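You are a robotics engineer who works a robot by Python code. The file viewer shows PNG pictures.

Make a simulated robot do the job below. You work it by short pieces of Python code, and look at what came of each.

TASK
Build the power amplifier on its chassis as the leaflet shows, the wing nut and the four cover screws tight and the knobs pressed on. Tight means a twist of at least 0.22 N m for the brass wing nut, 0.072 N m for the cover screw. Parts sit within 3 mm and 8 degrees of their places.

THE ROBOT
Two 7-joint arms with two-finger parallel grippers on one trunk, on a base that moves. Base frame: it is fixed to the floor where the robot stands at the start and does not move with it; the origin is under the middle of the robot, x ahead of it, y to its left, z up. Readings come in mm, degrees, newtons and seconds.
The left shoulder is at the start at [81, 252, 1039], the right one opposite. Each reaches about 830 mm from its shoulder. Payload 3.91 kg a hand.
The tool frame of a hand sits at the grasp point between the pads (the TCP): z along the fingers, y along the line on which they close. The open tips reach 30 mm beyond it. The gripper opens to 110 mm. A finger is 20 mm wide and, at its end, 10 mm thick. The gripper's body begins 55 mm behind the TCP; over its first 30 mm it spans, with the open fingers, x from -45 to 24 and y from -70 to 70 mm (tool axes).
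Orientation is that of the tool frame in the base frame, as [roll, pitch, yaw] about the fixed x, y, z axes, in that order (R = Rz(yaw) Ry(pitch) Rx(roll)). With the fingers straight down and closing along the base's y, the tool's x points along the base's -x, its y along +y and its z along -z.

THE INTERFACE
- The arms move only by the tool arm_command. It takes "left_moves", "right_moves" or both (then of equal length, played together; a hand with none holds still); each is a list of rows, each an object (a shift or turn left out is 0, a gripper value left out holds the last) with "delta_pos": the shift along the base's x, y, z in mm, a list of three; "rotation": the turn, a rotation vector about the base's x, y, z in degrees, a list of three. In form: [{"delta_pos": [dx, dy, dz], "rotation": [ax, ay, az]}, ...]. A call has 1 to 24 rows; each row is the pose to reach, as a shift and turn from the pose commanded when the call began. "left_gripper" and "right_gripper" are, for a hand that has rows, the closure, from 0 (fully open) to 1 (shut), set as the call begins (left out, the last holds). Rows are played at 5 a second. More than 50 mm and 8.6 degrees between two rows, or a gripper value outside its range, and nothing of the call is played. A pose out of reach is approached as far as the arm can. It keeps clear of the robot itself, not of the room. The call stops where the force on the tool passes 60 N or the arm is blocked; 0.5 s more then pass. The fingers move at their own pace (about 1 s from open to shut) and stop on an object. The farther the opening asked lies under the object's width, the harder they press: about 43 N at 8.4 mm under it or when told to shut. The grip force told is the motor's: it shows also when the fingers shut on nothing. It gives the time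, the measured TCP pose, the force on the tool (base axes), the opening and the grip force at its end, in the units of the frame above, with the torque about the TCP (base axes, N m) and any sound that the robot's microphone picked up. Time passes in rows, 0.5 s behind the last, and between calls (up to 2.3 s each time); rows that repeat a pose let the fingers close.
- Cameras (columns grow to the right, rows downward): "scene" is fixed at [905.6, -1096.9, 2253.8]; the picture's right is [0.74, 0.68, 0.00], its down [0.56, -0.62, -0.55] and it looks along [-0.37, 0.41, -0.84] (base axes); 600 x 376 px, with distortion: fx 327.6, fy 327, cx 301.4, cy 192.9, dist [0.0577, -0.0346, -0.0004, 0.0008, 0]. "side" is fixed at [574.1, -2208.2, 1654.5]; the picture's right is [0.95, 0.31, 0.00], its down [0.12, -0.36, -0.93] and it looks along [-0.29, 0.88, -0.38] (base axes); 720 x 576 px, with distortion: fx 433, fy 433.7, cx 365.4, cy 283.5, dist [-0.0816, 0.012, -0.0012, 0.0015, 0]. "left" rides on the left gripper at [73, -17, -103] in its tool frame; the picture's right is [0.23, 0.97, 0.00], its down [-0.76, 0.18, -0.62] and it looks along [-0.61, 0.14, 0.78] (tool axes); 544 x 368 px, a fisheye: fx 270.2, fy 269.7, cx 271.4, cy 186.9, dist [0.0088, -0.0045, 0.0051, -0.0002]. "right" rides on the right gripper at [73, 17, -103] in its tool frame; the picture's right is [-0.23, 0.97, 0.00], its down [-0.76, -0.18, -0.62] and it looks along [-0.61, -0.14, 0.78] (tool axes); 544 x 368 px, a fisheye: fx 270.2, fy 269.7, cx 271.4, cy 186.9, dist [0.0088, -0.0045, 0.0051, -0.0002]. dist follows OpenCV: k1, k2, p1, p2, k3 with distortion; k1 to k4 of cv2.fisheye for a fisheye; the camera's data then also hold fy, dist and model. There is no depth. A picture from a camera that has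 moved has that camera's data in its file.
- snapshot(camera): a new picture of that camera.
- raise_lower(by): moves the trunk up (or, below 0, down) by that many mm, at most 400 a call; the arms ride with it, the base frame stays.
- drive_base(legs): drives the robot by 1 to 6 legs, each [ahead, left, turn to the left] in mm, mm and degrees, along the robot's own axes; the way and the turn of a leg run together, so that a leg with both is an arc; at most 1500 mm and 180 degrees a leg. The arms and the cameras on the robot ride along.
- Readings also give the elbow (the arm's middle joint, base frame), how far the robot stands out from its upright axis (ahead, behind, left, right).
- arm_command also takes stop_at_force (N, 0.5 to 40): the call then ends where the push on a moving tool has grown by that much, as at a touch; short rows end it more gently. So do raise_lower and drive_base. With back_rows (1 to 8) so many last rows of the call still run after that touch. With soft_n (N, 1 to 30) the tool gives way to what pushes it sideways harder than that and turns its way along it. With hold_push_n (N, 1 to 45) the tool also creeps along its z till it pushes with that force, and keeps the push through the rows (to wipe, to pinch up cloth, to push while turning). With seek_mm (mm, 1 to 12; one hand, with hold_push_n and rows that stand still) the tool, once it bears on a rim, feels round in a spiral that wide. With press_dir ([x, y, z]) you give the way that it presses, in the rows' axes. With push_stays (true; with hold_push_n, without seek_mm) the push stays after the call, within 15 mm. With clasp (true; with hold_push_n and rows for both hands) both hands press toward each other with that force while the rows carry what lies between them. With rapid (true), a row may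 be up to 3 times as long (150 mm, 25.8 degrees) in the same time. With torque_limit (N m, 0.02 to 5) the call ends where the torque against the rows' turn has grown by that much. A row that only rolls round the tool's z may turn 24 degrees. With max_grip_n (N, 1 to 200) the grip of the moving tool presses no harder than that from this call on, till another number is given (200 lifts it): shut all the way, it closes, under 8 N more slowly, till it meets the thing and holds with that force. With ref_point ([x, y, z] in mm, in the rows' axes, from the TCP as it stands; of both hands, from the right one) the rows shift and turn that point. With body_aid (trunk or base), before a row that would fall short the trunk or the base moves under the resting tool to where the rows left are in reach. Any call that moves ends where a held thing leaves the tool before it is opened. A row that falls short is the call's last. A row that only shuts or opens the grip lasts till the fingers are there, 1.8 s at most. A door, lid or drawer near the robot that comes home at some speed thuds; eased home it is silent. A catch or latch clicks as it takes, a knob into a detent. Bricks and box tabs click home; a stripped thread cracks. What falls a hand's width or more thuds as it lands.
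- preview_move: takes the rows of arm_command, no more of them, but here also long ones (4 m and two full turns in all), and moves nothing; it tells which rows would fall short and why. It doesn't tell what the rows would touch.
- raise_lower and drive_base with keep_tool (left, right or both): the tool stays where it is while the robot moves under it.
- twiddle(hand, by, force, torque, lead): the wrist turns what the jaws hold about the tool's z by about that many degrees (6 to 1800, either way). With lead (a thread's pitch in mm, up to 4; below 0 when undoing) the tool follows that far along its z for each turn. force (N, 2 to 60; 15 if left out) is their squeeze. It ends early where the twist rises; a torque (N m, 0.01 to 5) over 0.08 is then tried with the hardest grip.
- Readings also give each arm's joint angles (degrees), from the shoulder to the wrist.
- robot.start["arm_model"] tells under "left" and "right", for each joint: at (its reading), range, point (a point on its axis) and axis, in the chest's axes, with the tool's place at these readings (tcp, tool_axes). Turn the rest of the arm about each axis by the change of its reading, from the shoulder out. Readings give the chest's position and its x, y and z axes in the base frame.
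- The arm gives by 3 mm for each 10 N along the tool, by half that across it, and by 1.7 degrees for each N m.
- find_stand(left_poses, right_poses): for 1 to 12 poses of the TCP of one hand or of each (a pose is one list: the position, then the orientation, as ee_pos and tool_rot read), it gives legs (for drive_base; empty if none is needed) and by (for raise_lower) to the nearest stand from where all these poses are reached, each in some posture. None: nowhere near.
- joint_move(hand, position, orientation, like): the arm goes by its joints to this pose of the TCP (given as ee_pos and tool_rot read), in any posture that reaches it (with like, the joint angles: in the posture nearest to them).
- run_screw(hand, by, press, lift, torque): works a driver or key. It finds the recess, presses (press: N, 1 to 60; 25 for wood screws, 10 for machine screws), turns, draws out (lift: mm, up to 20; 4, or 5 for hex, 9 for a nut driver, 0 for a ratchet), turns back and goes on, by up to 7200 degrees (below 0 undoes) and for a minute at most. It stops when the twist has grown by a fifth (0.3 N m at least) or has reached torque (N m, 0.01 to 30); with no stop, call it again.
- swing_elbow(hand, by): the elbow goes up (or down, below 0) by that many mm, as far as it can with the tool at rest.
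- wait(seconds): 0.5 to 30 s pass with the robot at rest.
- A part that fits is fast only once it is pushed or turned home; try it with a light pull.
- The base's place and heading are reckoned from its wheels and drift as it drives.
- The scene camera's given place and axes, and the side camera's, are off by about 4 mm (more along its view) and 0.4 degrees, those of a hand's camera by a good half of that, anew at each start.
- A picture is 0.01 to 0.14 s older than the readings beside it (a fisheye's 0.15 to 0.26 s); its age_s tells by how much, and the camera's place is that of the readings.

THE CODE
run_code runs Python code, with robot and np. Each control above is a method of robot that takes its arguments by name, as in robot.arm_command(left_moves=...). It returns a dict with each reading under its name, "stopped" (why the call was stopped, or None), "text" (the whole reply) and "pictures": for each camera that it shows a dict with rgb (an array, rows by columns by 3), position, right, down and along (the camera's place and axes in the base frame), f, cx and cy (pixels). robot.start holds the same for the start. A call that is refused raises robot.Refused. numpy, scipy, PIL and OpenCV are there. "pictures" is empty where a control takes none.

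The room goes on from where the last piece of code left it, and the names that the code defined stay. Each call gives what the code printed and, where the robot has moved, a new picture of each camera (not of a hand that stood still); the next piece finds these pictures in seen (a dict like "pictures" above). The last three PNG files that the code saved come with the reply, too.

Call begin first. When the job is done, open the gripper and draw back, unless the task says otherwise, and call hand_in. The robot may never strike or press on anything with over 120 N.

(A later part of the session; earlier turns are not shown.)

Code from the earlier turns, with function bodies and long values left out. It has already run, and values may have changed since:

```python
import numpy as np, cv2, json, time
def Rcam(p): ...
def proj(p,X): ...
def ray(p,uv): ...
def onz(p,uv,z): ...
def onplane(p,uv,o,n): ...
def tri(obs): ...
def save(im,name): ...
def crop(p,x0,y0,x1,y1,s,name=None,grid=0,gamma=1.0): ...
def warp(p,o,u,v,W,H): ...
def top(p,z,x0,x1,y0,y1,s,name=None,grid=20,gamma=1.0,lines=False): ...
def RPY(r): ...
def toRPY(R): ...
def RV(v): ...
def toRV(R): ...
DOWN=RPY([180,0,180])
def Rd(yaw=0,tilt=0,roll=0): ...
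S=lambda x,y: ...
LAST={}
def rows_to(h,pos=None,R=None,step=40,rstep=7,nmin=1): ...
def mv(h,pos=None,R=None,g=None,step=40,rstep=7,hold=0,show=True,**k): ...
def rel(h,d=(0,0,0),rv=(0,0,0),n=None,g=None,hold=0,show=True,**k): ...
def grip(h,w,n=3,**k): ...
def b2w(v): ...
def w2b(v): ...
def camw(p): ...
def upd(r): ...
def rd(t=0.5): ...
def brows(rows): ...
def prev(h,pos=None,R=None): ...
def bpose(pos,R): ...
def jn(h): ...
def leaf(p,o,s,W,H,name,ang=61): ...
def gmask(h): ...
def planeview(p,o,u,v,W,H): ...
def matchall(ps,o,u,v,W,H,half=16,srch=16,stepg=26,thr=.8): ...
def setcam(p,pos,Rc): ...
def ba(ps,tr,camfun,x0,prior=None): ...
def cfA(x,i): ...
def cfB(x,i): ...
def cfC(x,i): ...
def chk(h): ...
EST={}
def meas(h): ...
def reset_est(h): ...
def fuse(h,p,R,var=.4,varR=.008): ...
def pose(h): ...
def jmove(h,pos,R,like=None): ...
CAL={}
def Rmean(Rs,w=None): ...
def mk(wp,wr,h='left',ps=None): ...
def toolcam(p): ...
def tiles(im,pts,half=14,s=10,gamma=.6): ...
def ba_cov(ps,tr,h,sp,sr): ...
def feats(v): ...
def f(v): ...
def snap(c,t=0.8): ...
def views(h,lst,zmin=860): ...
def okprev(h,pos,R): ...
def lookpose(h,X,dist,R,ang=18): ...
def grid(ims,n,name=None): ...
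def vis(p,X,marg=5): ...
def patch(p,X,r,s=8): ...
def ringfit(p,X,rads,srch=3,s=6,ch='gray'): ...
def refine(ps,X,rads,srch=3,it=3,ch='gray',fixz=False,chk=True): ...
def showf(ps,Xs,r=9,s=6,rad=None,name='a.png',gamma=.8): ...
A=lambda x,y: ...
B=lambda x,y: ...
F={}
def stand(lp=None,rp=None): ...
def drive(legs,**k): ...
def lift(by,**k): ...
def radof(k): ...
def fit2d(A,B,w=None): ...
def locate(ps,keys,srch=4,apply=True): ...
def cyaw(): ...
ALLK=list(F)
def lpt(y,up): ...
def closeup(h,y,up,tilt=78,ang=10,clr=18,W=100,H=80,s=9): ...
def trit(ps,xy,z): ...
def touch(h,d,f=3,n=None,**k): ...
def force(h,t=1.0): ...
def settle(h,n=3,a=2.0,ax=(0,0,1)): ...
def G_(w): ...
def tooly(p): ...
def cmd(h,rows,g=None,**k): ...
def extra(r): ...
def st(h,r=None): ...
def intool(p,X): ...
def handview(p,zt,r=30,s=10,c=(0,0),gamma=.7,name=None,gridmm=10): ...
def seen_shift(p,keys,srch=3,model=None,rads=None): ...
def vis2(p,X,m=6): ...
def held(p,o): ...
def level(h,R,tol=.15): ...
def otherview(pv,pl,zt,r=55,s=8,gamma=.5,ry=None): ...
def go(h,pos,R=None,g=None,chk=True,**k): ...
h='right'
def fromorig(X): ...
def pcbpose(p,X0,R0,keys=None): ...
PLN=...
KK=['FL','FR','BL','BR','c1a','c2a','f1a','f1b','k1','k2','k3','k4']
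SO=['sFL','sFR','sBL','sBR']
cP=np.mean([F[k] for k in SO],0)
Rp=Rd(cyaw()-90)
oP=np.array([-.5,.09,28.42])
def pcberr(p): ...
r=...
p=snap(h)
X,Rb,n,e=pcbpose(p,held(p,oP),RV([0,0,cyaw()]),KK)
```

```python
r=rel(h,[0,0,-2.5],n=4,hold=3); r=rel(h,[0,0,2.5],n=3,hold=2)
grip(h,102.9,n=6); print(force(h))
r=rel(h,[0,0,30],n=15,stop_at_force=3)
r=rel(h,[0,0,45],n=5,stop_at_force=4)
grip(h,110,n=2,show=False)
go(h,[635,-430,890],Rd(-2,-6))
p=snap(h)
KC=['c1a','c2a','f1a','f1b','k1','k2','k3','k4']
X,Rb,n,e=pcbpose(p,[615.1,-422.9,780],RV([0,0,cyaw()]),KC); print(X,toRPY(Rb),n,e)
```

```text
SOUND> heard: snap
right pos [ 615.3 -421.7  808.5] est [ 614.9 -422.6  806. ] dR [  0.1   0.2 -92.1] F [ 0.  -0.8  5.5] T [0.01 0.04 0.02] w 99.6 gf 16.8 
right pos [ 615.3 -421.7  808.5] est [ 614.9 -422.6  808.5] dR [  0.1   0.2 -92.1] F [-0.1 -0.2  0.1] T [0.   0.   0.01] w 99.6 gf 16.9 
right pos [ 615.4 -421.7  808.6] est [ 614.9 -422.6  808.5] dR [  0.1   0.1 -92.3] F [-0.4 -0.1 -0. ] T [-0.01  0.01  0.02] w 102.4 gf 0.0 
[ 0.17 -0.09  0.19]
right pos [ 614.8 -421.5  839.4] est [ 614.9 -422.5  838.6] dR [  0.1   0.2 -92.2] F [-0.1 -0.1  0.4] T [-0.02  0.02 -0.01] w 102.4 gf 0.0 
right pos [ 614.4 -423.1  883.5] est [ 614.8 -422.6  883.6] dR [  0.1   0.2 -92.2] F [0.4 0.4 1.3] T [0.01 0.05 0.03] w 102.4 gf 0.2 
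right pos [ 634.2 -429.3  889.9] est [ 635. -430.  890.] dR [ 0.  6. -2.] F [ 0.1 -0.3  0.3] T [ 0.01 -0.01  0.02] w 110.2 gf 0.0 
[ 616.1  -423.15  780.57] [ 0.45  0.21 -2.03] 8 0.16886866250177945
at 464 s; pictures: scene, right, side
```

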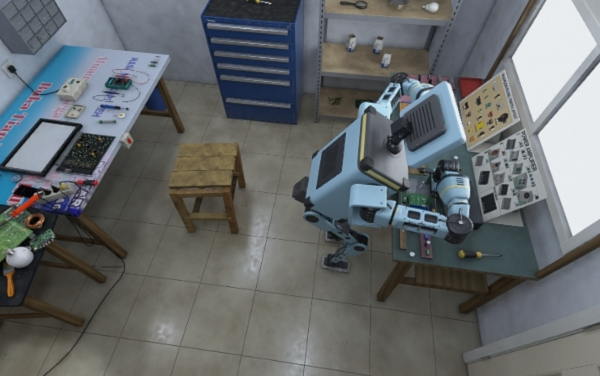

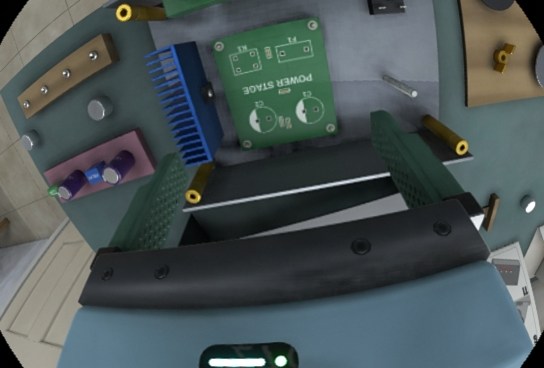

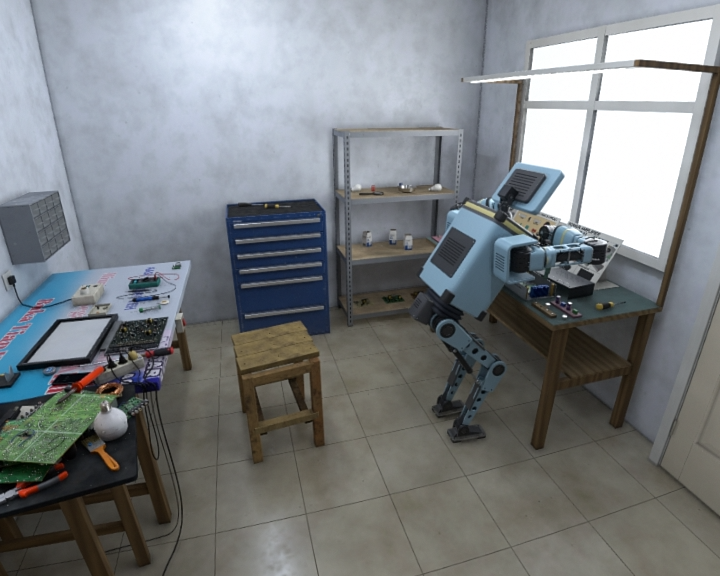

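```python
BRD=(np.array([615.4,-422.9,780.3]),-2.18)
def press(h,fz,n=None):
    d=fz*.36+.5; r=rel(h,[0,0,-d],n=n or int(max(4,d*1.5)),hold=3); return d
Rp=Rd(cyaw()-90)
c=(F['hs1']+F['hs2'])/2
go(h,[c[0],c[1],890],Rp,g=G_(10)); go(h,[c[0],c[1],857],Rp)
r=touch(h,[0,0,-10],2.5,n=12); d=press(h,22); rel(h,[0,0,d+40],n=6,show=False)
c=F['stud']
go(h,[c[0],c[1],890],Rp); r=mv(h,[c[0],c[1],826],Rp,step=4,stop_at_force=3)
if not r['stopped']: r=touch(h,[0,0,-18],2.5,n=20)
d=press(h,18); rel(h,[0,0,d+15],n=6,show=False); go(h,[c[0],c[1],895],Rp)
```

```text
right pos [ 602.  -492.4  889.8] est [ 602.  -492.3  889.9] dR [  0.2   0.  -92.3] F [-0.2 -0.2  0.8] T [-0.01  0.04  0.  ] w 45.8 gf 0.1 
right pos [ 601.8 -491.6  857.8] est [ 602.1 -492.3  857. ] dR [ -0.2   0.1 -92.4] F [ 1.  -0.2 -0.2] T [0.04 0.02 0.  ] w 10.2 gf 0.1 
right pos [ 601.6 -493.8  850.9] est [ 602.1 -492.3  850.9] dR [ -0.1   0.2 -92.4] F [0.7 0.  0.3] T [ 0.02 -0.    0.  ] w 10.2 gf 0.2 TOUCH in row 11
right pos [ 601.6 -493.8  850.9] est [ 602.1 -492.3  842.5] dR [  0.1   0.  -92.4] F [-0.6 -2.7 20.6] T [-0.14  0.08  0.02] w 10.2 gf 0.1 
right pos [ 559.5 -319.1  889.1] est [ 559.  -318.9  889.8] dR [ -0.    0.2 -92.4] F [-0.3  0.1  0.6] T [-0.01 -0.04 -0.01] w 10.2 gf 0.1 
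right pos [ 558.3 -319.2  825.5] est [ 558.8 -318.9  825.9] dR [ -0.    0.2 -92.4] F [-0.8 -0.2  0. ] T [0.02 0.01 0.  ] w 10.2 gf 0.1 
right pos [ 558.1 -318.3  818.5] est [ 558.8 -318.9  818.5] dR [  0.1   0.2 -92.4] F [-0.  -0.2 -0.2] T [-0.02 -0.03  0.  ] w 10.2 gf 0.0 TOUCH in row 12
right pos [ 558.  -318.4  818.4] est [ 558.8 -318.9  811.5] dR [  0.    0.4 -92.4] F [-0.3  0.  16.9] T [-0.07  0.02 -0.02] w 10.2 gf 0.0 
right pos [ 558.5 -318.4  894.1] est [ 558.9 -318.8  895. ] dR [  0.1  -0.1 -92. ] F [-0.3 -0.4  0.1] T [-0.03 -0.03  0.  ] w 10.2 gf 0.0
at 491 s; pictures: scene, right, side
```

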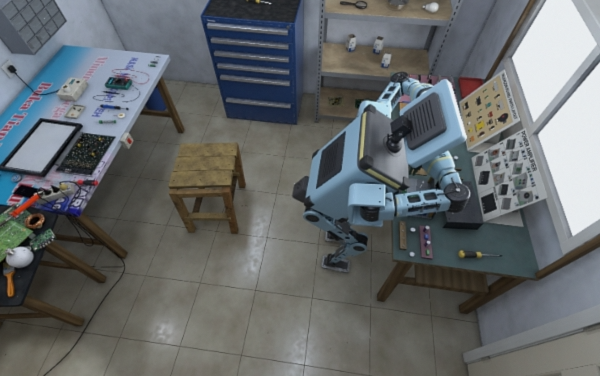

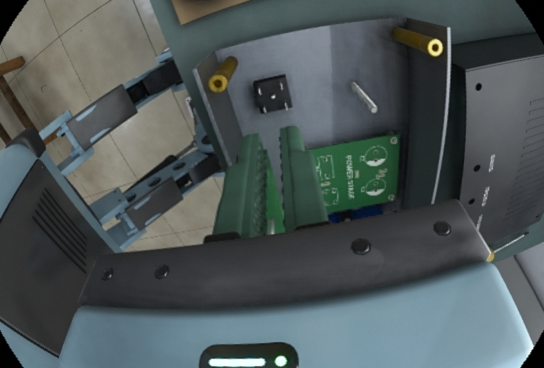

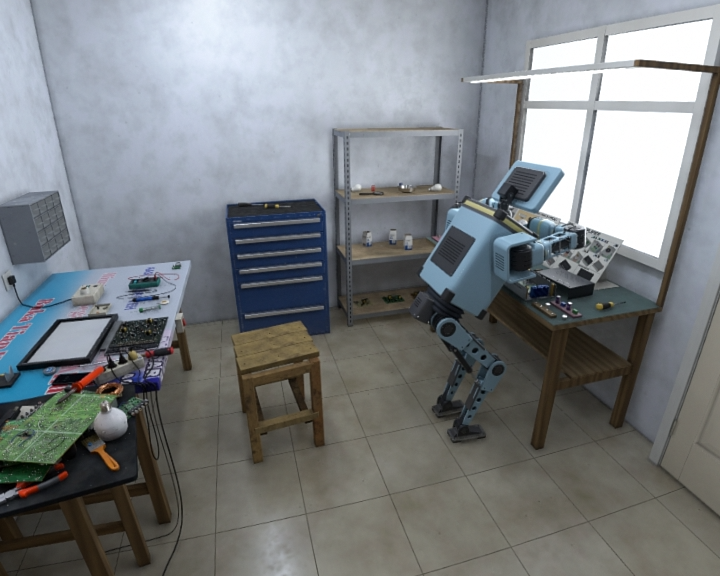

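```python
go(h,[640,-600,920],Rd(-90),g=0)
CV=views(h,[((645,-640,790),200,-90,-14,0),((645,-680,790),200,-90,12,0),((645,-660,790),200,-45,-12,0),((645,-655,790),200,0,-14,0),((645,-655,790),205,0,15,0)],zmin=835)
print(len(CV),[p['position'] for p in CV])
grid([top(p,790,620,680,-745,-565,6,grid=10,gamma=.7) for p in (CV[0],CV[3],CV[4])],1,'a.png')
```

```text
right pos [ 638.8 -599.2  921. ] est [ 639.7 -599.8  920.3] dR [ -0.   -0.2 -89.8] F [ 0.1 -0.3 -0.1] T [ 0.02 -0.01  0.  ] w 109.9 gf 0.0 
5 [array([ 644.24, -629.22,  987.41]), array([ 644.62, -582.7 ,  963.03]), array([ 633.33, -647.46,  987.09]), array([ 633.52, -655.32,  988.38]), array([ 537.93, -654.83,  963.39])]
at 506 s; pictures: scene, right, side, a.png
```

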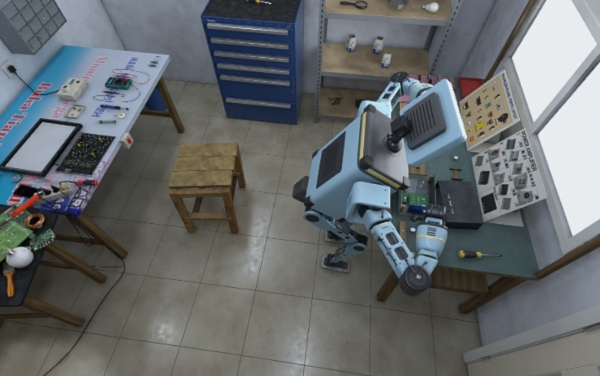

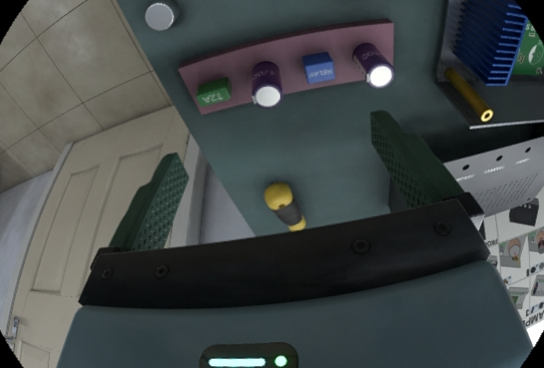

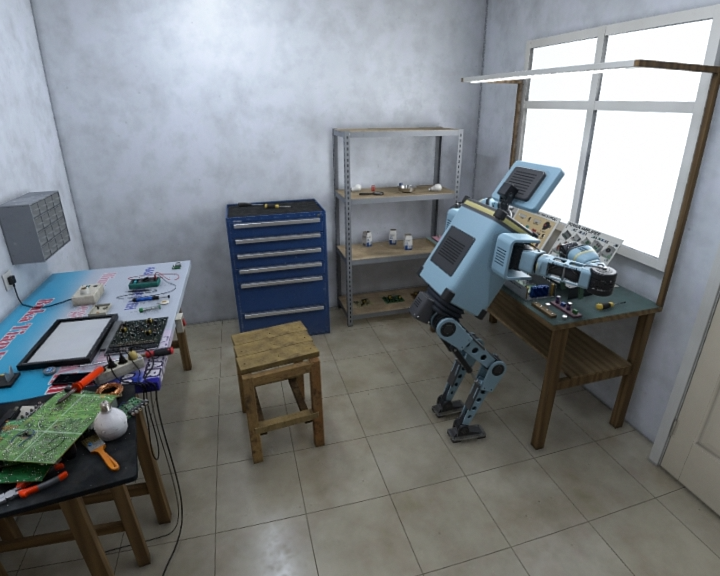

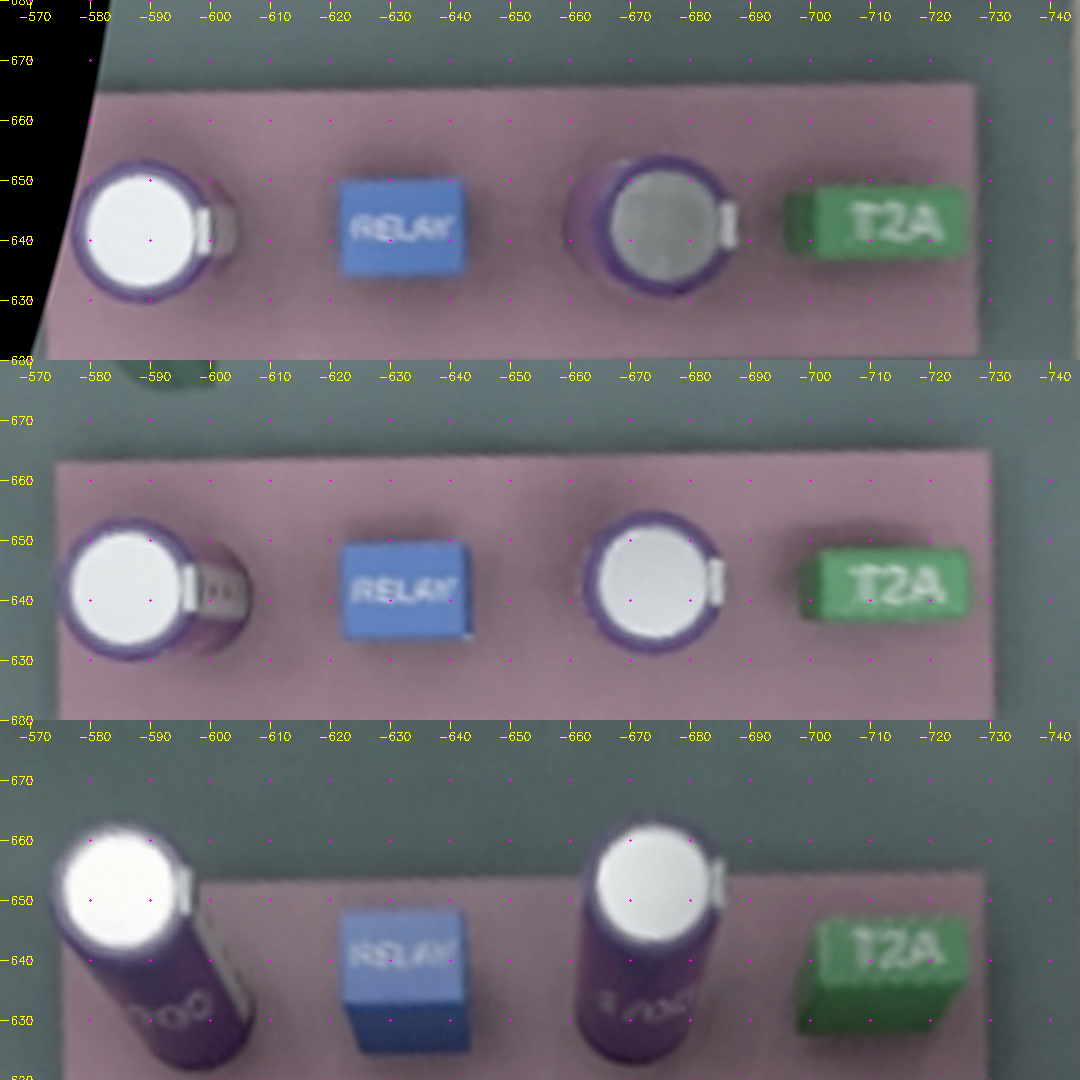

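```python
ps=[CV[0],CV[3],CV[4]]
CP={}
for k,v in dict(cap1=[(641.5,-588.3),(642,-586),(651.7,-585)],cap2=[(642.5,-675.7),(643.2,-674),(653,-673.8)],relay=[(642.2,-632),(641.7,-632.5),(640.7,-632.3)],fuse=[(643.1,-713.5),(642.7,-714.2),(641.5,-713.8)],foam=[(666.3,-727.8),(665.2,-730),(655,-729.2)]).items():
    CP[k],res=trit(ps,v,790); print(k,CP[k],res)
for k in('cap1','cap2'):
    CP[k],ob=refine(CV,CP[k],[(8.6,1)],2); print(k,CP[k],[o[2][:2] for o in ob])
d=CP['cap2']-CP['cap1']; print(np.degrees(np.arctan2(d[0],-d[1])))
def side(p,X,n,w=25,z0=765,z1=815,s=9,gamma=.6):
    n=np.asarray(n,float); rt=np.array([n[1],-n[0],0]); o=np.array([X[0],X[1],z1])-rt*w
    im=warp(p,o,rt/s,[0,0,-1/s],int(2*w*s),int((z1-z0)*s)); im=(255*(im/255.)**gamma).astype(np.uint8)
    for z in range(int(np.ceil(z0/5)*5),int(z1)+1,5):
        cv2.putText(im,str(z),(0,int((z1-z)*s)+4),0,.4,(255,255,0),1)
        for a in range(-int(w//5)*5,int(w)+1,5): cv2.circle(im,(int((a+w)*s),int((z1-z)*s)),1,(255,0,255) if a else (255,255,0),-1)
    return im
grid([side(CV[4],CP['relay']-[8,0,0],[1,0,0],20),side(CV[4],CP['fuse']-[6,0,0],[1,0,0],20),side(CV[4],CP['cap2']-[11,0,0],[1,0,0],20)],3,'a.png')
```

```text
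cap1 [ 641.53 -591.4   805.49] [-0.31 -0.09  0.06  0.28 -0.21  0.02]
cap2 [ 642.56 -672.22  805.62] [-0.05  0.3   0.49  0.08 -0.21 -0.04]
relay [ 642.   -632.1   787.72] [-0.22  0.13  0.25  0.25 -0.13 -0.03]
fuse [ 642.97 -714.74  787.46] [-0.11  0.2   0.31  0.12 -0.12 -0.02]
foam [ 668.44 -737.65  770.1 ] [-0.1  -0.07 -0.14  0.11  0.09 -0.02]
cap1 [ 641.47 -591.36  805.58] [array([ 641.68, -591.52]), array([ 641.28, -591.34]), array([ 641.46, -591.17])]
cap2 [ 642.18 -672.2   806.02] [array([ 642.55, -672.11]), array([ 642. , -672.3]), array([ 642.04, -672.31]), array([ 642.27, -672.26]), array([ 642.13, -672.06])]
0.5042219984253885
at 506 s; pictures: a.png
```

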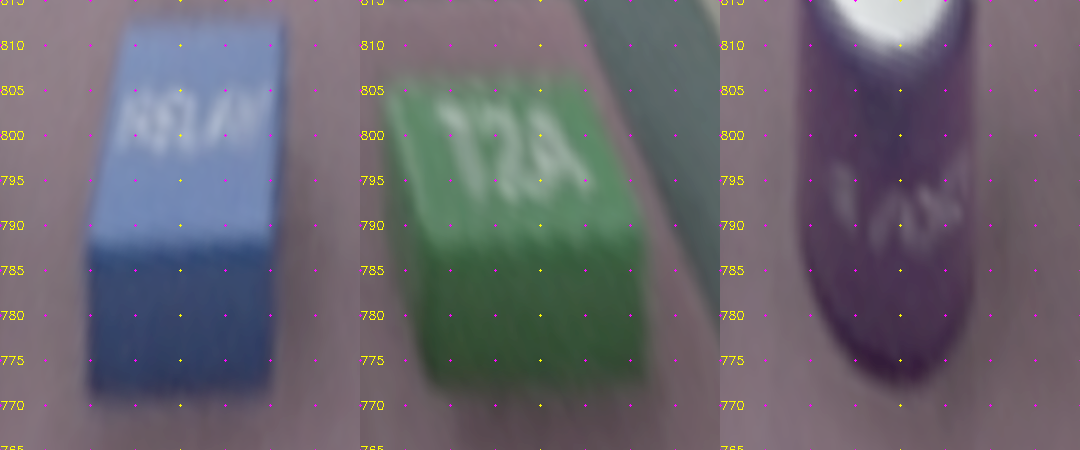

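```python
VERB=False
def pickc(k,tipz,w0,fg=20):
    c=CP[k]; Rg=Rd(0.55-90)
    go(h,[c[0],c[1],885],Rg,g=G_(w0)); go(h,[c[0],c[1],c[2]+38],Rg)
    r=mv(h,[c[0],c[1],tipz+30],Rg,step=4,stop_at_force=3)
    if r['stopped']: raise RuntimeError('touched')
    p0=snap(h); grip(h,0,n=6,max_grip_n=fg); p1=snap(h)
    r=rel(h,[0,0,3],n=3,hold=2); r=rel(h,[0,0,12],n=8,hold=2)
    go(h,[c[0],c[1],900],None); p2=snap(h); print('F',LAST[h+'_mean force'],'w',LAST[h+'_width'])
    zt=p0['tcp'][2]-c[2]; print('zt',zt,'in tool',intool(p0,c))
    grid([handview(p,zt,20,10,gridmm=5) for p in(p0,p1,p2)],3,'a.png'); return zt,p2
zt,p2=pickc('fuse',775.5,30)
```

```text
right pos [ 643.9 -715.6  805.4] est [ 643.1 -714.9  805.5] dR [  0.1   0.4 -89.6] F [-0.7 -0.2  0.1] T [-0.02 -0.06 -0.01] w 29.8 gf 0.1 
right pos [ 643.9 -715.5  805.6] est [ 643.3 -714.8  805.5] dR [  0.1   0.4 -89.6] F [0.2 0.1 0. ] T [-0.02 -0.03  0.03] w 11.0 gf 18.7 
right pos [ 641.9 -714.7  807.8] est [ 643.1 -714.8  808.4] dR [  0.1   0.4 -89.6] F [ 0.3 -0.3  0.2] T [ 0.02 -0.01 -0.02] w 11.0 gf 18.8 
right pos [ 642.5 -716.9  819.4] est [ 643.1 -715.   820.3] dR [  0.1   0.4 -89.6] F [ 0.2 -0.1  0.1] T [ 0.02  0.01 -0.02] w 11.0 gf 18.5 
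F [-0.11  0.11 -0.21] w 11.0
zt 18.04224520096011 in tool [ 0.05 -0.65 18.04]
at 522 s; pictures: scene, right, side, a.png
```

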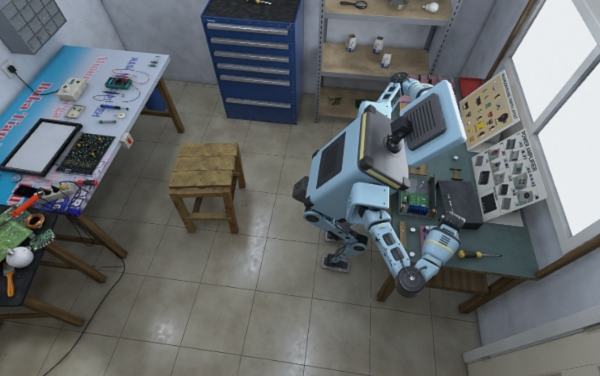

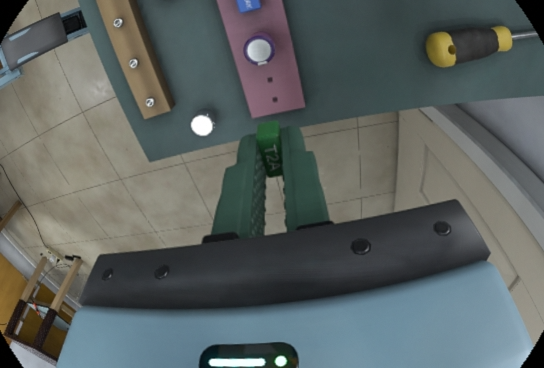

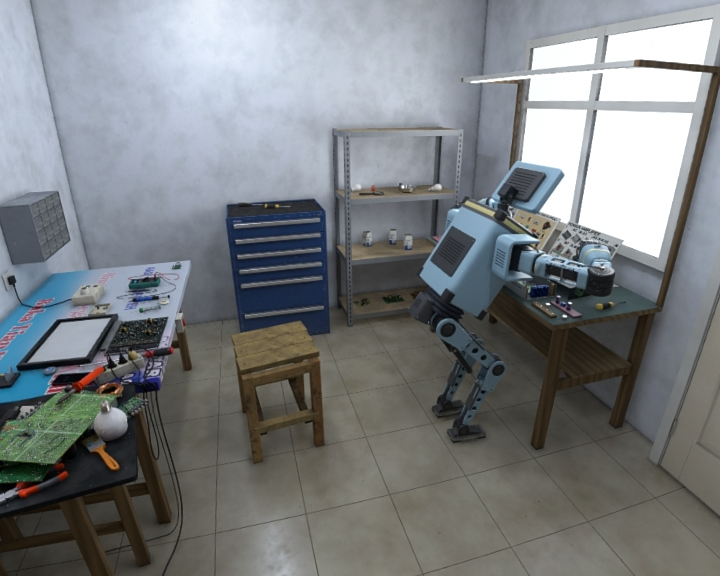

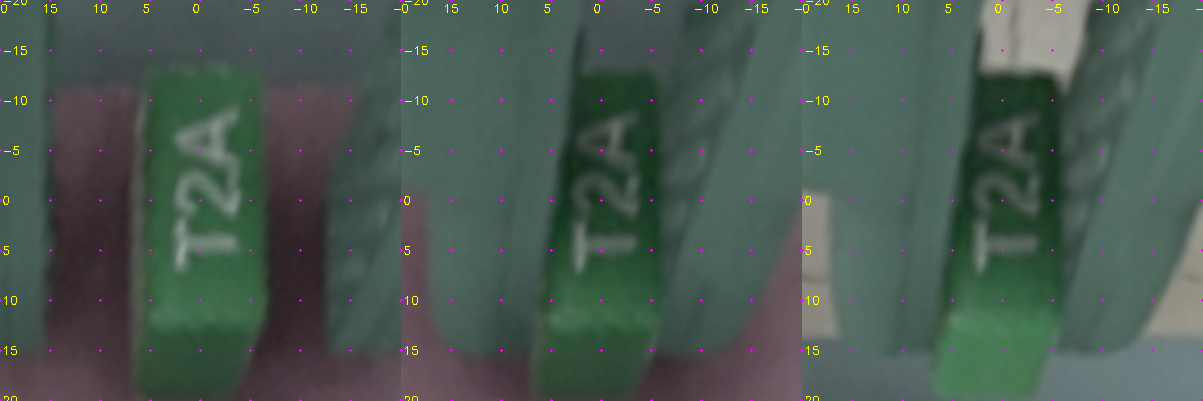

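```python
def bpt(xy): return BRD[0]+RV([0,0,BRD[1]])@np.r_[xy,0]
def hidden(p,X,boxes):
    c=intool(p,X); cam=CAL[p['hand']][0]
    for t in np.linspace(0,1,120):
        q=cam+(c-cam)*t
        for b in boxes:
            if all(b[i][0]-2<q[i]<b[i][1]+2 for i in range(3)): return True
    return False
def brd_shift(p,keys,boxes):
    M={k:bpt(PLN[k]) for k in keys}; ks=[k for k in keys if not hidden(p,M[k],boxes)]
    D=seen_shift(p,ks,1.8,M,{k:[(1.1,-1)] for k in ks}); print({k:v.round(2) for k,v in D.items()}); return np.median(list(D.values()),0)
def align(site,o,boxes,keys,hover):
    tg=bpt(site); Rp=Rd(BRD[1]-90); off=Rp@np.array(o)
    go(h,[tg[0]-off[0],tg[1]-off[1],900],Rp); 
    r=mv(h,[tg[0]-off[0],tg[1]-off[1],hover],Rp,step=6,stop_at_force=3,show=False)
    if r['stopped']: raise RuntimeError('touched')
    level(h,Rp,.2)
    for it in range(3):
        p=snap(h); d=brd_shift(p,keys,boxes); e=tg[:2]+d-held(p,o)[:2]; print('err',e,toRPY(p['Rt']@DOWN.T))
        if np.linalg.norm(e)<.25: break
        rel(h,[e[0],e[1],0],hold=1,show=False)
    return p
box=[((-13,13),(-6,6),(18,40))]
p=align((-26,19),[0,-.1,38],box,KC,848)
```

```text
{'c1a': array([ 0.97, -0.12]), 'c2a': array([ 1.08, -0.03]), 'f1a': array([0.81, 0.  ])}
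err [ 0.37 -0.39] [  0.28  -0.   -91.95]
{'c1a': array([ 1.2 , -0.08]), 'c2a': array([ 1.18, -0.06]), 'f1a': array([ 0.99, -0.21])}
err [0.32 0.75] [  0.26   0.01 -91.86]
{'c1a': array([ 0.57, -0.1 ]), 'c2a': array([ 0.72, -0.35]), 'f1a': array([ 0.71, -0.26])}
err [-0.31 -0.3 ] [  0.24   0.01 -91.9 ]
at 533 s; pictures: scene, right, side
```

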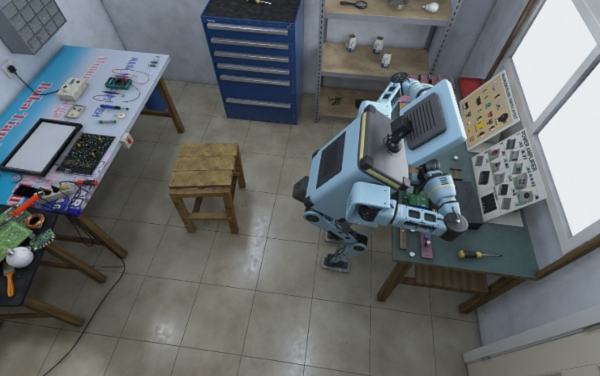

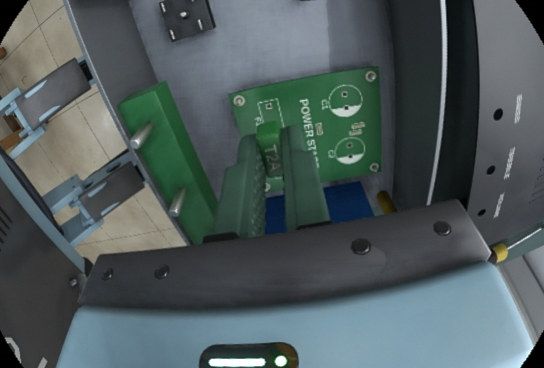

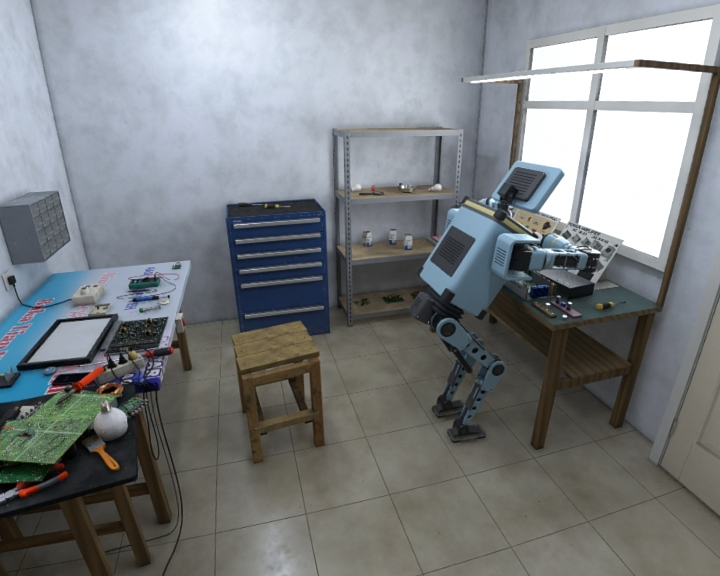

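```python
r=rel(h,[0.1,0.1,-22],n=8,stop_at_force=2.5)
if not r['stopped']: r=touch(h,[0,0,-14],2.5,n=24)
p=snap(h); print(brd_shift(p,KC,box),held(p,[0,0,34]),bpt((-26,19)),LAST[h+'_mean force'])
```

```text
right pos [ 589.7 -403.4  825.5] est [ 590.9 -402.9  825.6] dR [  0.2   0.  -91.9] F [0.1 0.2 0. ] T [ 0.05 -0.02  0.04] w 11.0 gf 18.9 
right pos [ 589.8 -403.1  820.2] est [ 590.9 -402.9  820.2] dR [  0.3   0.  -92. ] F [-1.6  0.3 -0.9] T [ 0.02  0.06 -0.05] w 11.0 gf 18.9 TOUCH in row 12
{'c1a': array([ 1.02, -0.28]), 'c2a': array([ 1.15, -0.34])}
[ 1.08 -0.31] [ 591.11 -403.28  785.77] [ 590.14 -402.92  780.3 ] [-2.   -0.43  0.23]
at 538 s; pictures: scene, right, side
```

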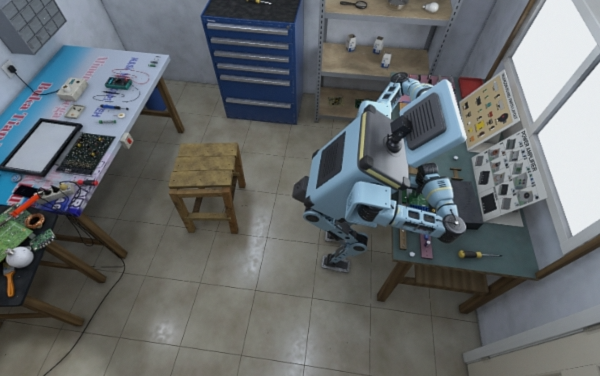

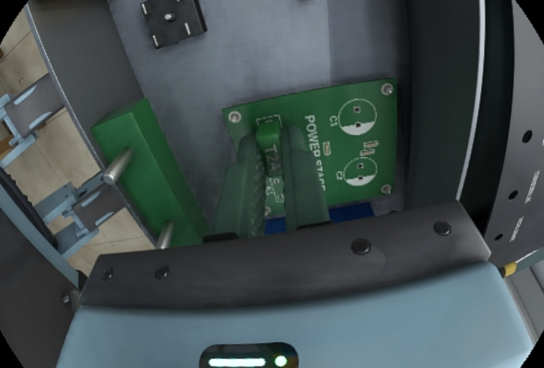

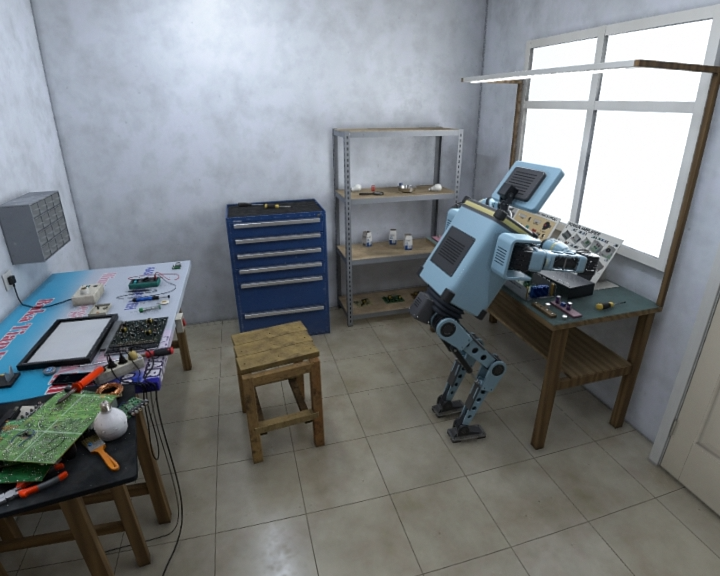

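```python
r=rel(h,[-.5,-.05,0],hold=3)
r=touch(h,[0,0,-8],3,n=16); print(force(h))
```

```text
right pos [ 589.8 -403.1  820.3] est [ 590.4 -403.1  820. ] dR [  0.3   0.  -92.1] F [-0.5 -0.  -0.1] T [-0.   -0.02 -0.04] w 11.0 gf 18.9 
right pos [ 590.  -402.8  820. ] est [ 590.4 -403.1  820. ] dR [  0.3   0.  -92.1] F [-0.5  0.2  0.3] T [ 0.05  0.02 -0.01] w 11.0 gf 18.8 TOUCH in row 7 
[ 0.14 -0.03  0.79]
at 542 s; pictures: scene, side
```

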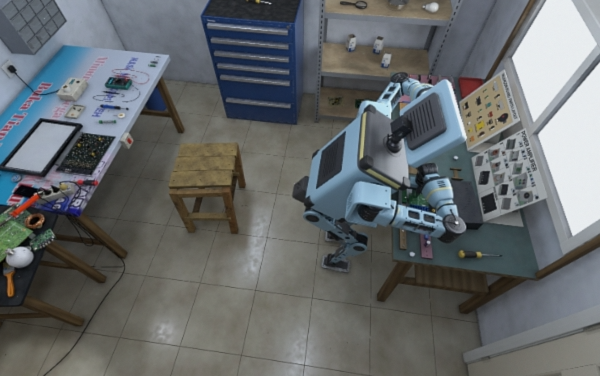

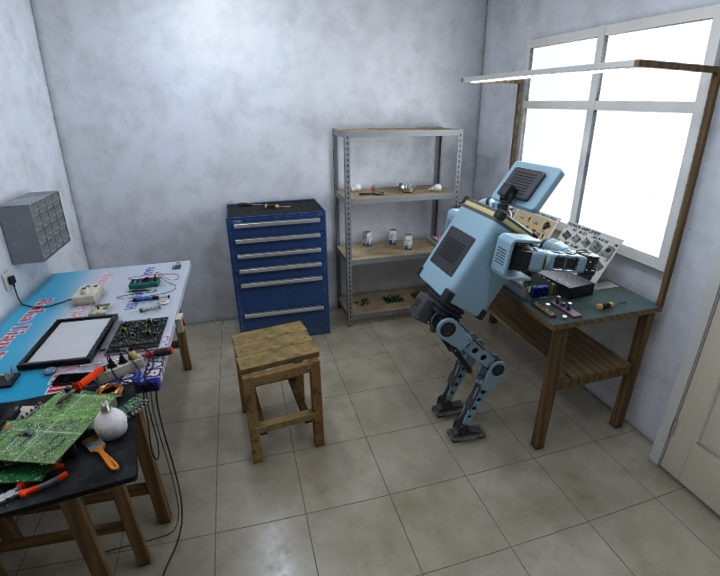

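```python
def probe(h,a=1.0,dirs=((1,0,0),(-1,0,0),(0,1,0),(0,-1,0))):
    out=[]
    for d in dirs:
        d=np.array(d,float); r=rel(h,d*a,n=2,hold=4,show=False); f=r[h+'_mean force']; out.append(f); print(d,f,r[h+'_ft_torque']); rel(h,-d*a,n=2,hold=1,show=False)
    return out
probe(h,1.0); print(force(h))
```

```text
[1. 0. 0.] [-1.98 -0.81 -0.23] [-0.02  0.12 -0.03]
[-1.  0.  0.] [2.18 0.41 0.18] [ 0.03 -0.09  0.02]
[0. 1. 0.] [-0.11 -0.64  0.28] [0.01 0.   0.01]
[ 0. -1.  0.] [-0.27  0.62  0.39] [ 0.07  0.03 -0.02]
[-0.63  0.69  0.28]
at 551 s; pictures: scene, side
```

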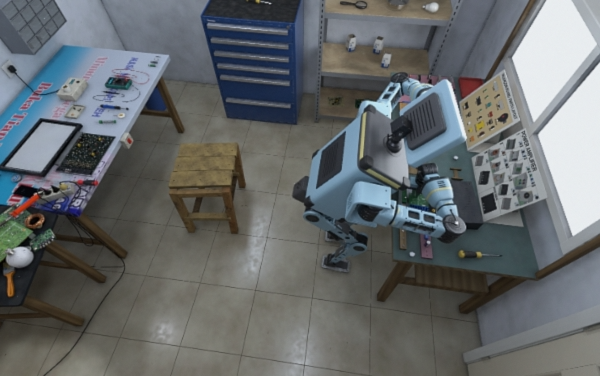

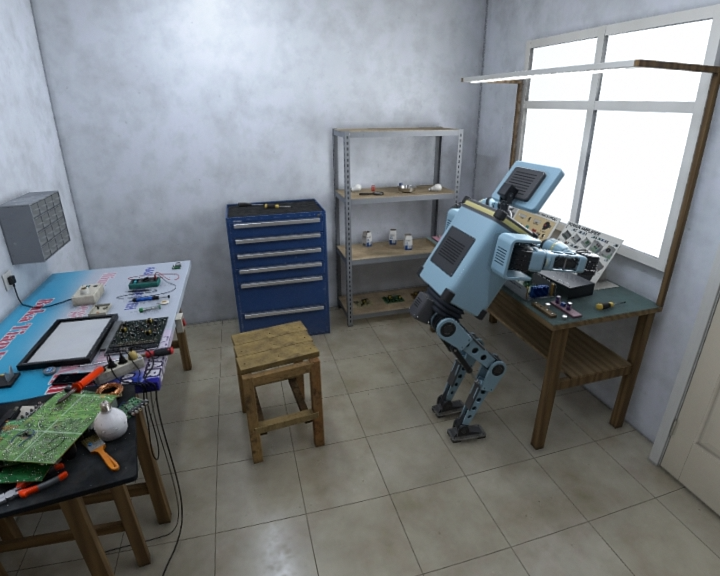

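```python
def pushin(h,step=1.0,fmax=12,zmin=None,nmax=20):
    for i in range(nmax):
        r=rel(h,[0,0,-step],n=2,hold=3,show=False); f=r[h+'_mean force']; z=r[h+'_ee_pos'][2]
        print('cmd z %.1f meas %.1f'%(EST[h]['p'][2],z),f.round(1))
        if f[2]>fmax or np.hypot(f[0],f[1])>8 or r['stopped'] or (zmin and EST[h]['p'][2]<zmin): break
pushin(h,1.0,10,809)
p=snap(h); handview(p,18,20,10,gridmm=5,name='a.png')
```

```text
cmd z 818.7 meas 818.1 [-0.1 -0.   1.4]
cmd z 817.7 meas 818.2 [-0.3 -0.2  3.9]
cmd z 816.7 meas 817.8 [ 0.3 -2.1  4.6]
cmd z 815.7 meas 818.1 [ 0.2 -2.6  5.1]
cmd z 814.7 meas 816.7 [-0.3 -2.6  6.6]
cmd z 813.7 meas 816.2 [-0.  -1.1  6.5]
  SOUND> heard: snap
cmd z 812.7 meas 814.6 [ 0.3 -2.3  5.3]
cmd z 811.7 meas 813.2 [ 0.7 -3.4  6.6]
cmd z 810.7 meas 813.2 [ 0.2 -3.4  8.1]
cmd z 809.7 meas 813.2 [ 0.6 -3.7 10.2]
at 563 s; pictures: scene, right, side, a.png
```

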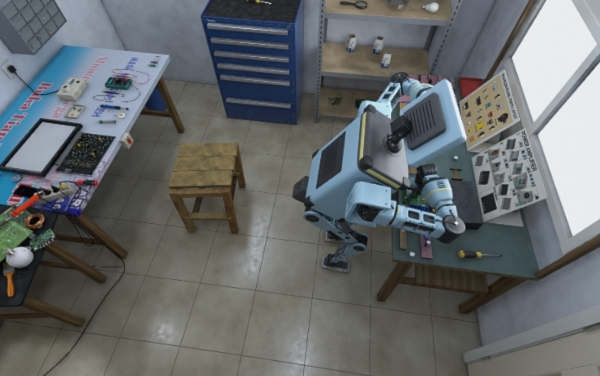

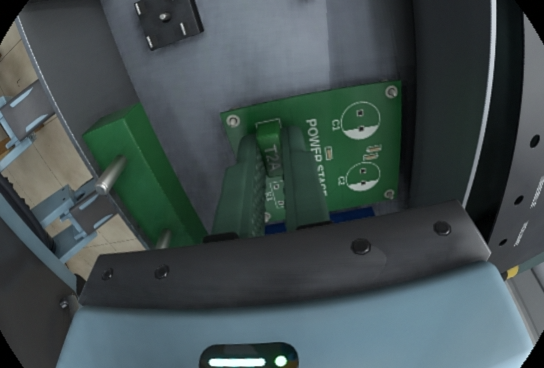

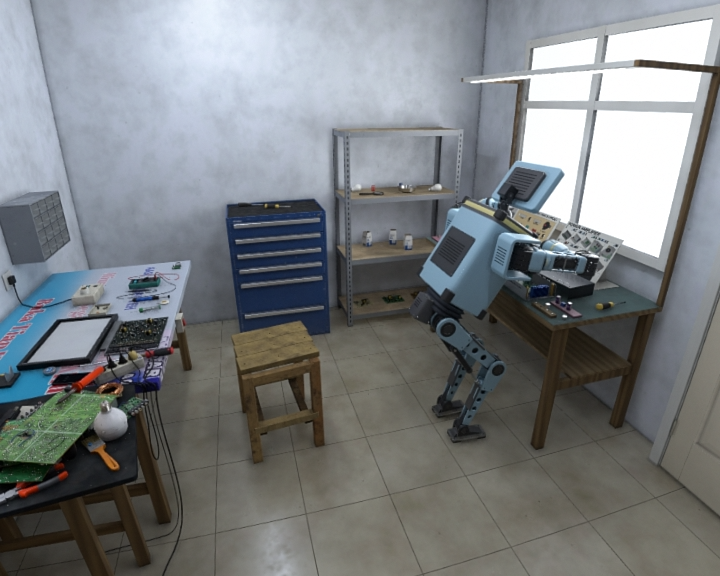

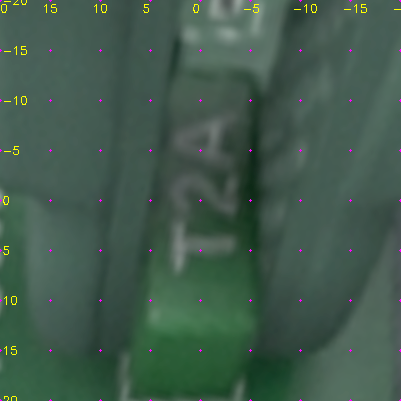

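```python
def finish(wopen,zseat):
    rel(h,[0,0,zseat-EST[h]['p'][2]],n=3,hold=3)
    r=rel(h,[0,0,1.3],n=2,hold=3); rel(h,[0,0,-1.3],n=1,hold=1,show=False)
    grip(h,wopen,n=5,show=False); r=rel(h,[0,0,30],n=8,stop_at_force=4); 
    if r['stopped']: raise RuntimeError('caught')
    p_,R_=pose(h); go(h,[p_[0],p_[1],895],None)
rel(h,[0,-.5,0],show=False); finish(20,813.6)
p=snap(h); top(p,796.3,560,670,-470,-375,5,'b.png',grid=10,gamma=.7)
zt,p2=pickc('relay',775.5,34)
```

```text
right pos [ 589.8 -404.6  813.2] est [ 590.  -403.5  813.6] dR [  0.3   0.1 -91.9] F [ 0.1 -0.5  3. ] T [ 0.02  0.02 -0.05] w 11.0 gf 19.0 
right pos [ 589.8 -404.6  813.2] est [ 590.  -403.5  814.9] dR [  0.3   0.1 -91.9] F [ 0.3  0.4 -2.6] T [ 0.02 -0.01 -0.04] w 11.0 gf 18.7 
right pos [ 590.3 -404.2  842.9] est [ 590.  -403.6  843.5] dR [  0.3   0.  -91.9] F [0.5 0.4 0. ] T [-0.01  0.03 -0.01] w 19.9 gf 0.0 
right pos [ 642.  -633.3  804.3] est [ 642.  -632.3  805.3] dR [ -0.2  -0.1 -89.5] F [-0.8  0.5  0.3] T [ 0.01 -0.02  0.01] w 34.1 gf 0.0 
right pos [ 641.7 -633.2  804.7] est [ 642.3 -632.4  805.1] dR [  0.1  -0.1 -89.4] F [0.1 0.1 0. ] T [-0.02  0.02  0.  ] w 14.9 gf 21.1 
right pos [ 643.  -633.2  807.5] est [ 642.4 -632.5  808. ] dR [  0.1  -0.1 -89.4] F [ 0.   0.  -0.4] T [ 0.02  0.01 -0.05] w 14.9 gf 21.1 
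right pos [ 642.6 -633.2  819.1] est [ 642.4 -632.6  819.9] dR [  0.1  -0.2 -89.4] F [-0.   0.  -0.4] T [ 0.   -0.04 -0.01] w 14.9 gf 21.1 
F [-0.02 -0.26 -0.2 ] w 14.9
zt 17.235544137623606 in tool [ 0.31 -0.67 17.24]
at 586 s; pictures: scene, right, side, b.png, a.png
```

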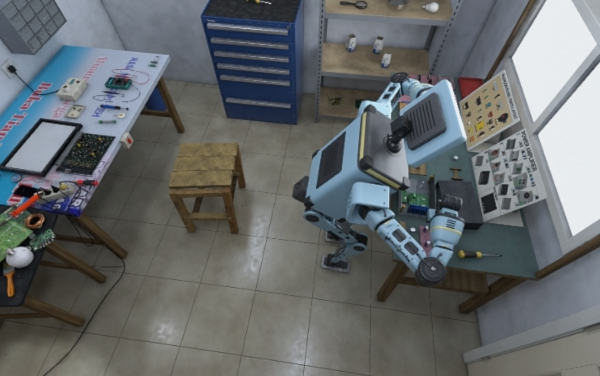

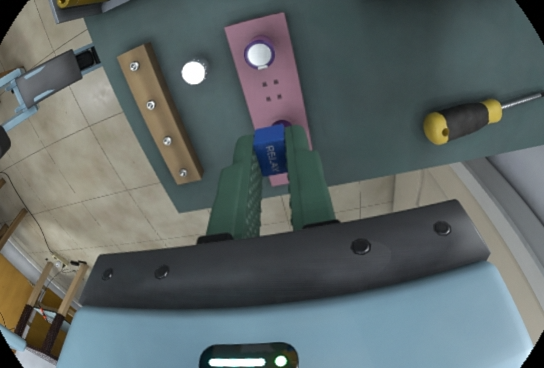

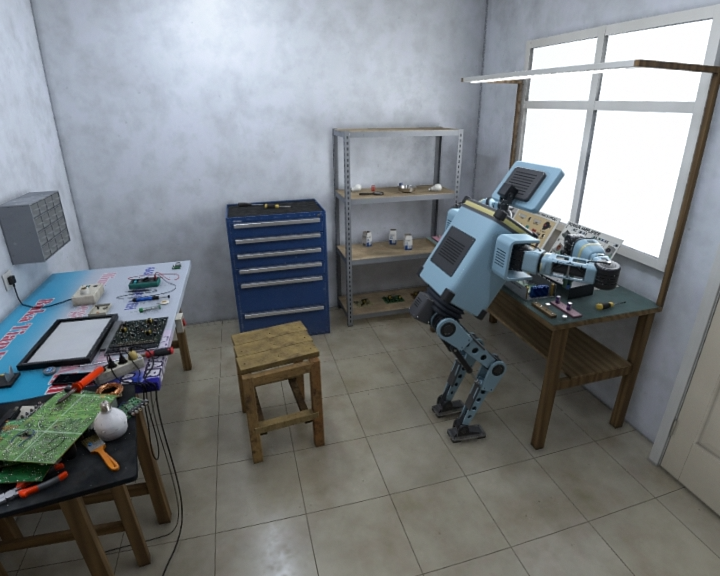

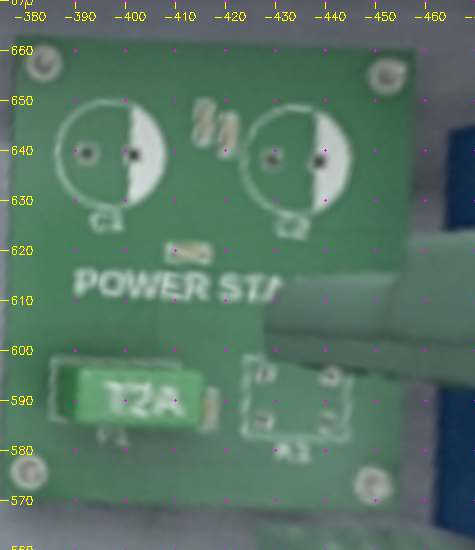

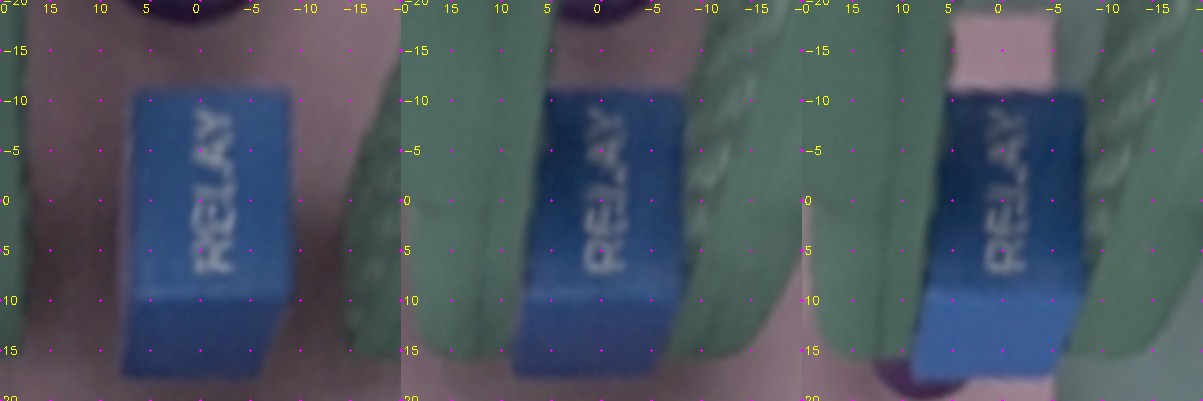

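```python
box=[((-11,11),(-8,8),(17,40))]
BRD=(np.array([615.9,-423.1,780.3]),-2.18)
p=align((-26,-20),[-.2,-.3,38],box,['c1a','c2a','k1','k3'],848)
r=rel(h,[0,0,-22],n=8,stop_at_force=2.5)
if not r['stopped']: r=touch(h,[0,0,-14],2.5,n=24)
print(force(h)); f=probe(h,1.0)
```

```text
{'c1a': array([ 0.21, -0.46]), 'c2a': array([ 0.42, -0.66]), 'k1': array([ 0.15, -0.64]), 'k3': array([ 0.  , -0.85])}
err [ 0.53 -1.03] [ -0.14   0.03 -92.19]
{'c1a': array([ 0.06, -0.69]), 'c2a': array([ 0.15, -0.92]), 'k1': array([-0.06, -0.81]), 'k3': array([-0.15, -0.91])}
err [-0.65  0.25] [ -0.08   0.03 -92.24]
{'c1a': array([ 0.18, -0.23]), 'c2a': array([ 0.31, -0.42]), 'k1': array([ 0.11, -0.33]), 'k3': array([ 0.14, -0.5 ])}
err [0.28 0.58] [ -0.1    0.04 -92.19]
right pos [ 591.  -442.9  826.5] est [ 589.9 -442.2  826. ] dR [ -0.1   0.  -92.2] F [-0.9  0.5 -0.8] T [ 0.03 -0.02 -0.01] w 14.8 gf 20.2 
right pos [ 589.2 -442.   820.3] est [ 589.9 -442.2  820.3] dR [ -0.3  -0.2 -92.2] F [-2.9 -1.8  0. ] T [-0.09  0.07  0.02] w 14.8 gf 21.0 TOUCH in row 11
[-1.71 -1.78  0.26]
[1. 0. 0.] [-2.3  -0.96  0.27] [-0.02  0.12  0.02]
[-1.  0.  0.] [-0.83 -2.49  0.08] [-0.1   0.03 -0.01]
[0. 1. 0.] [-0.46 -2.44  0.29] [-0.09  0.03 -0.03]
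[ 0. -1.  0.] [ 0.08 -0.11 -0.1 ] [-0.02 -0.03 -0.02]
at 609 s; pictures: scene, right, side
```

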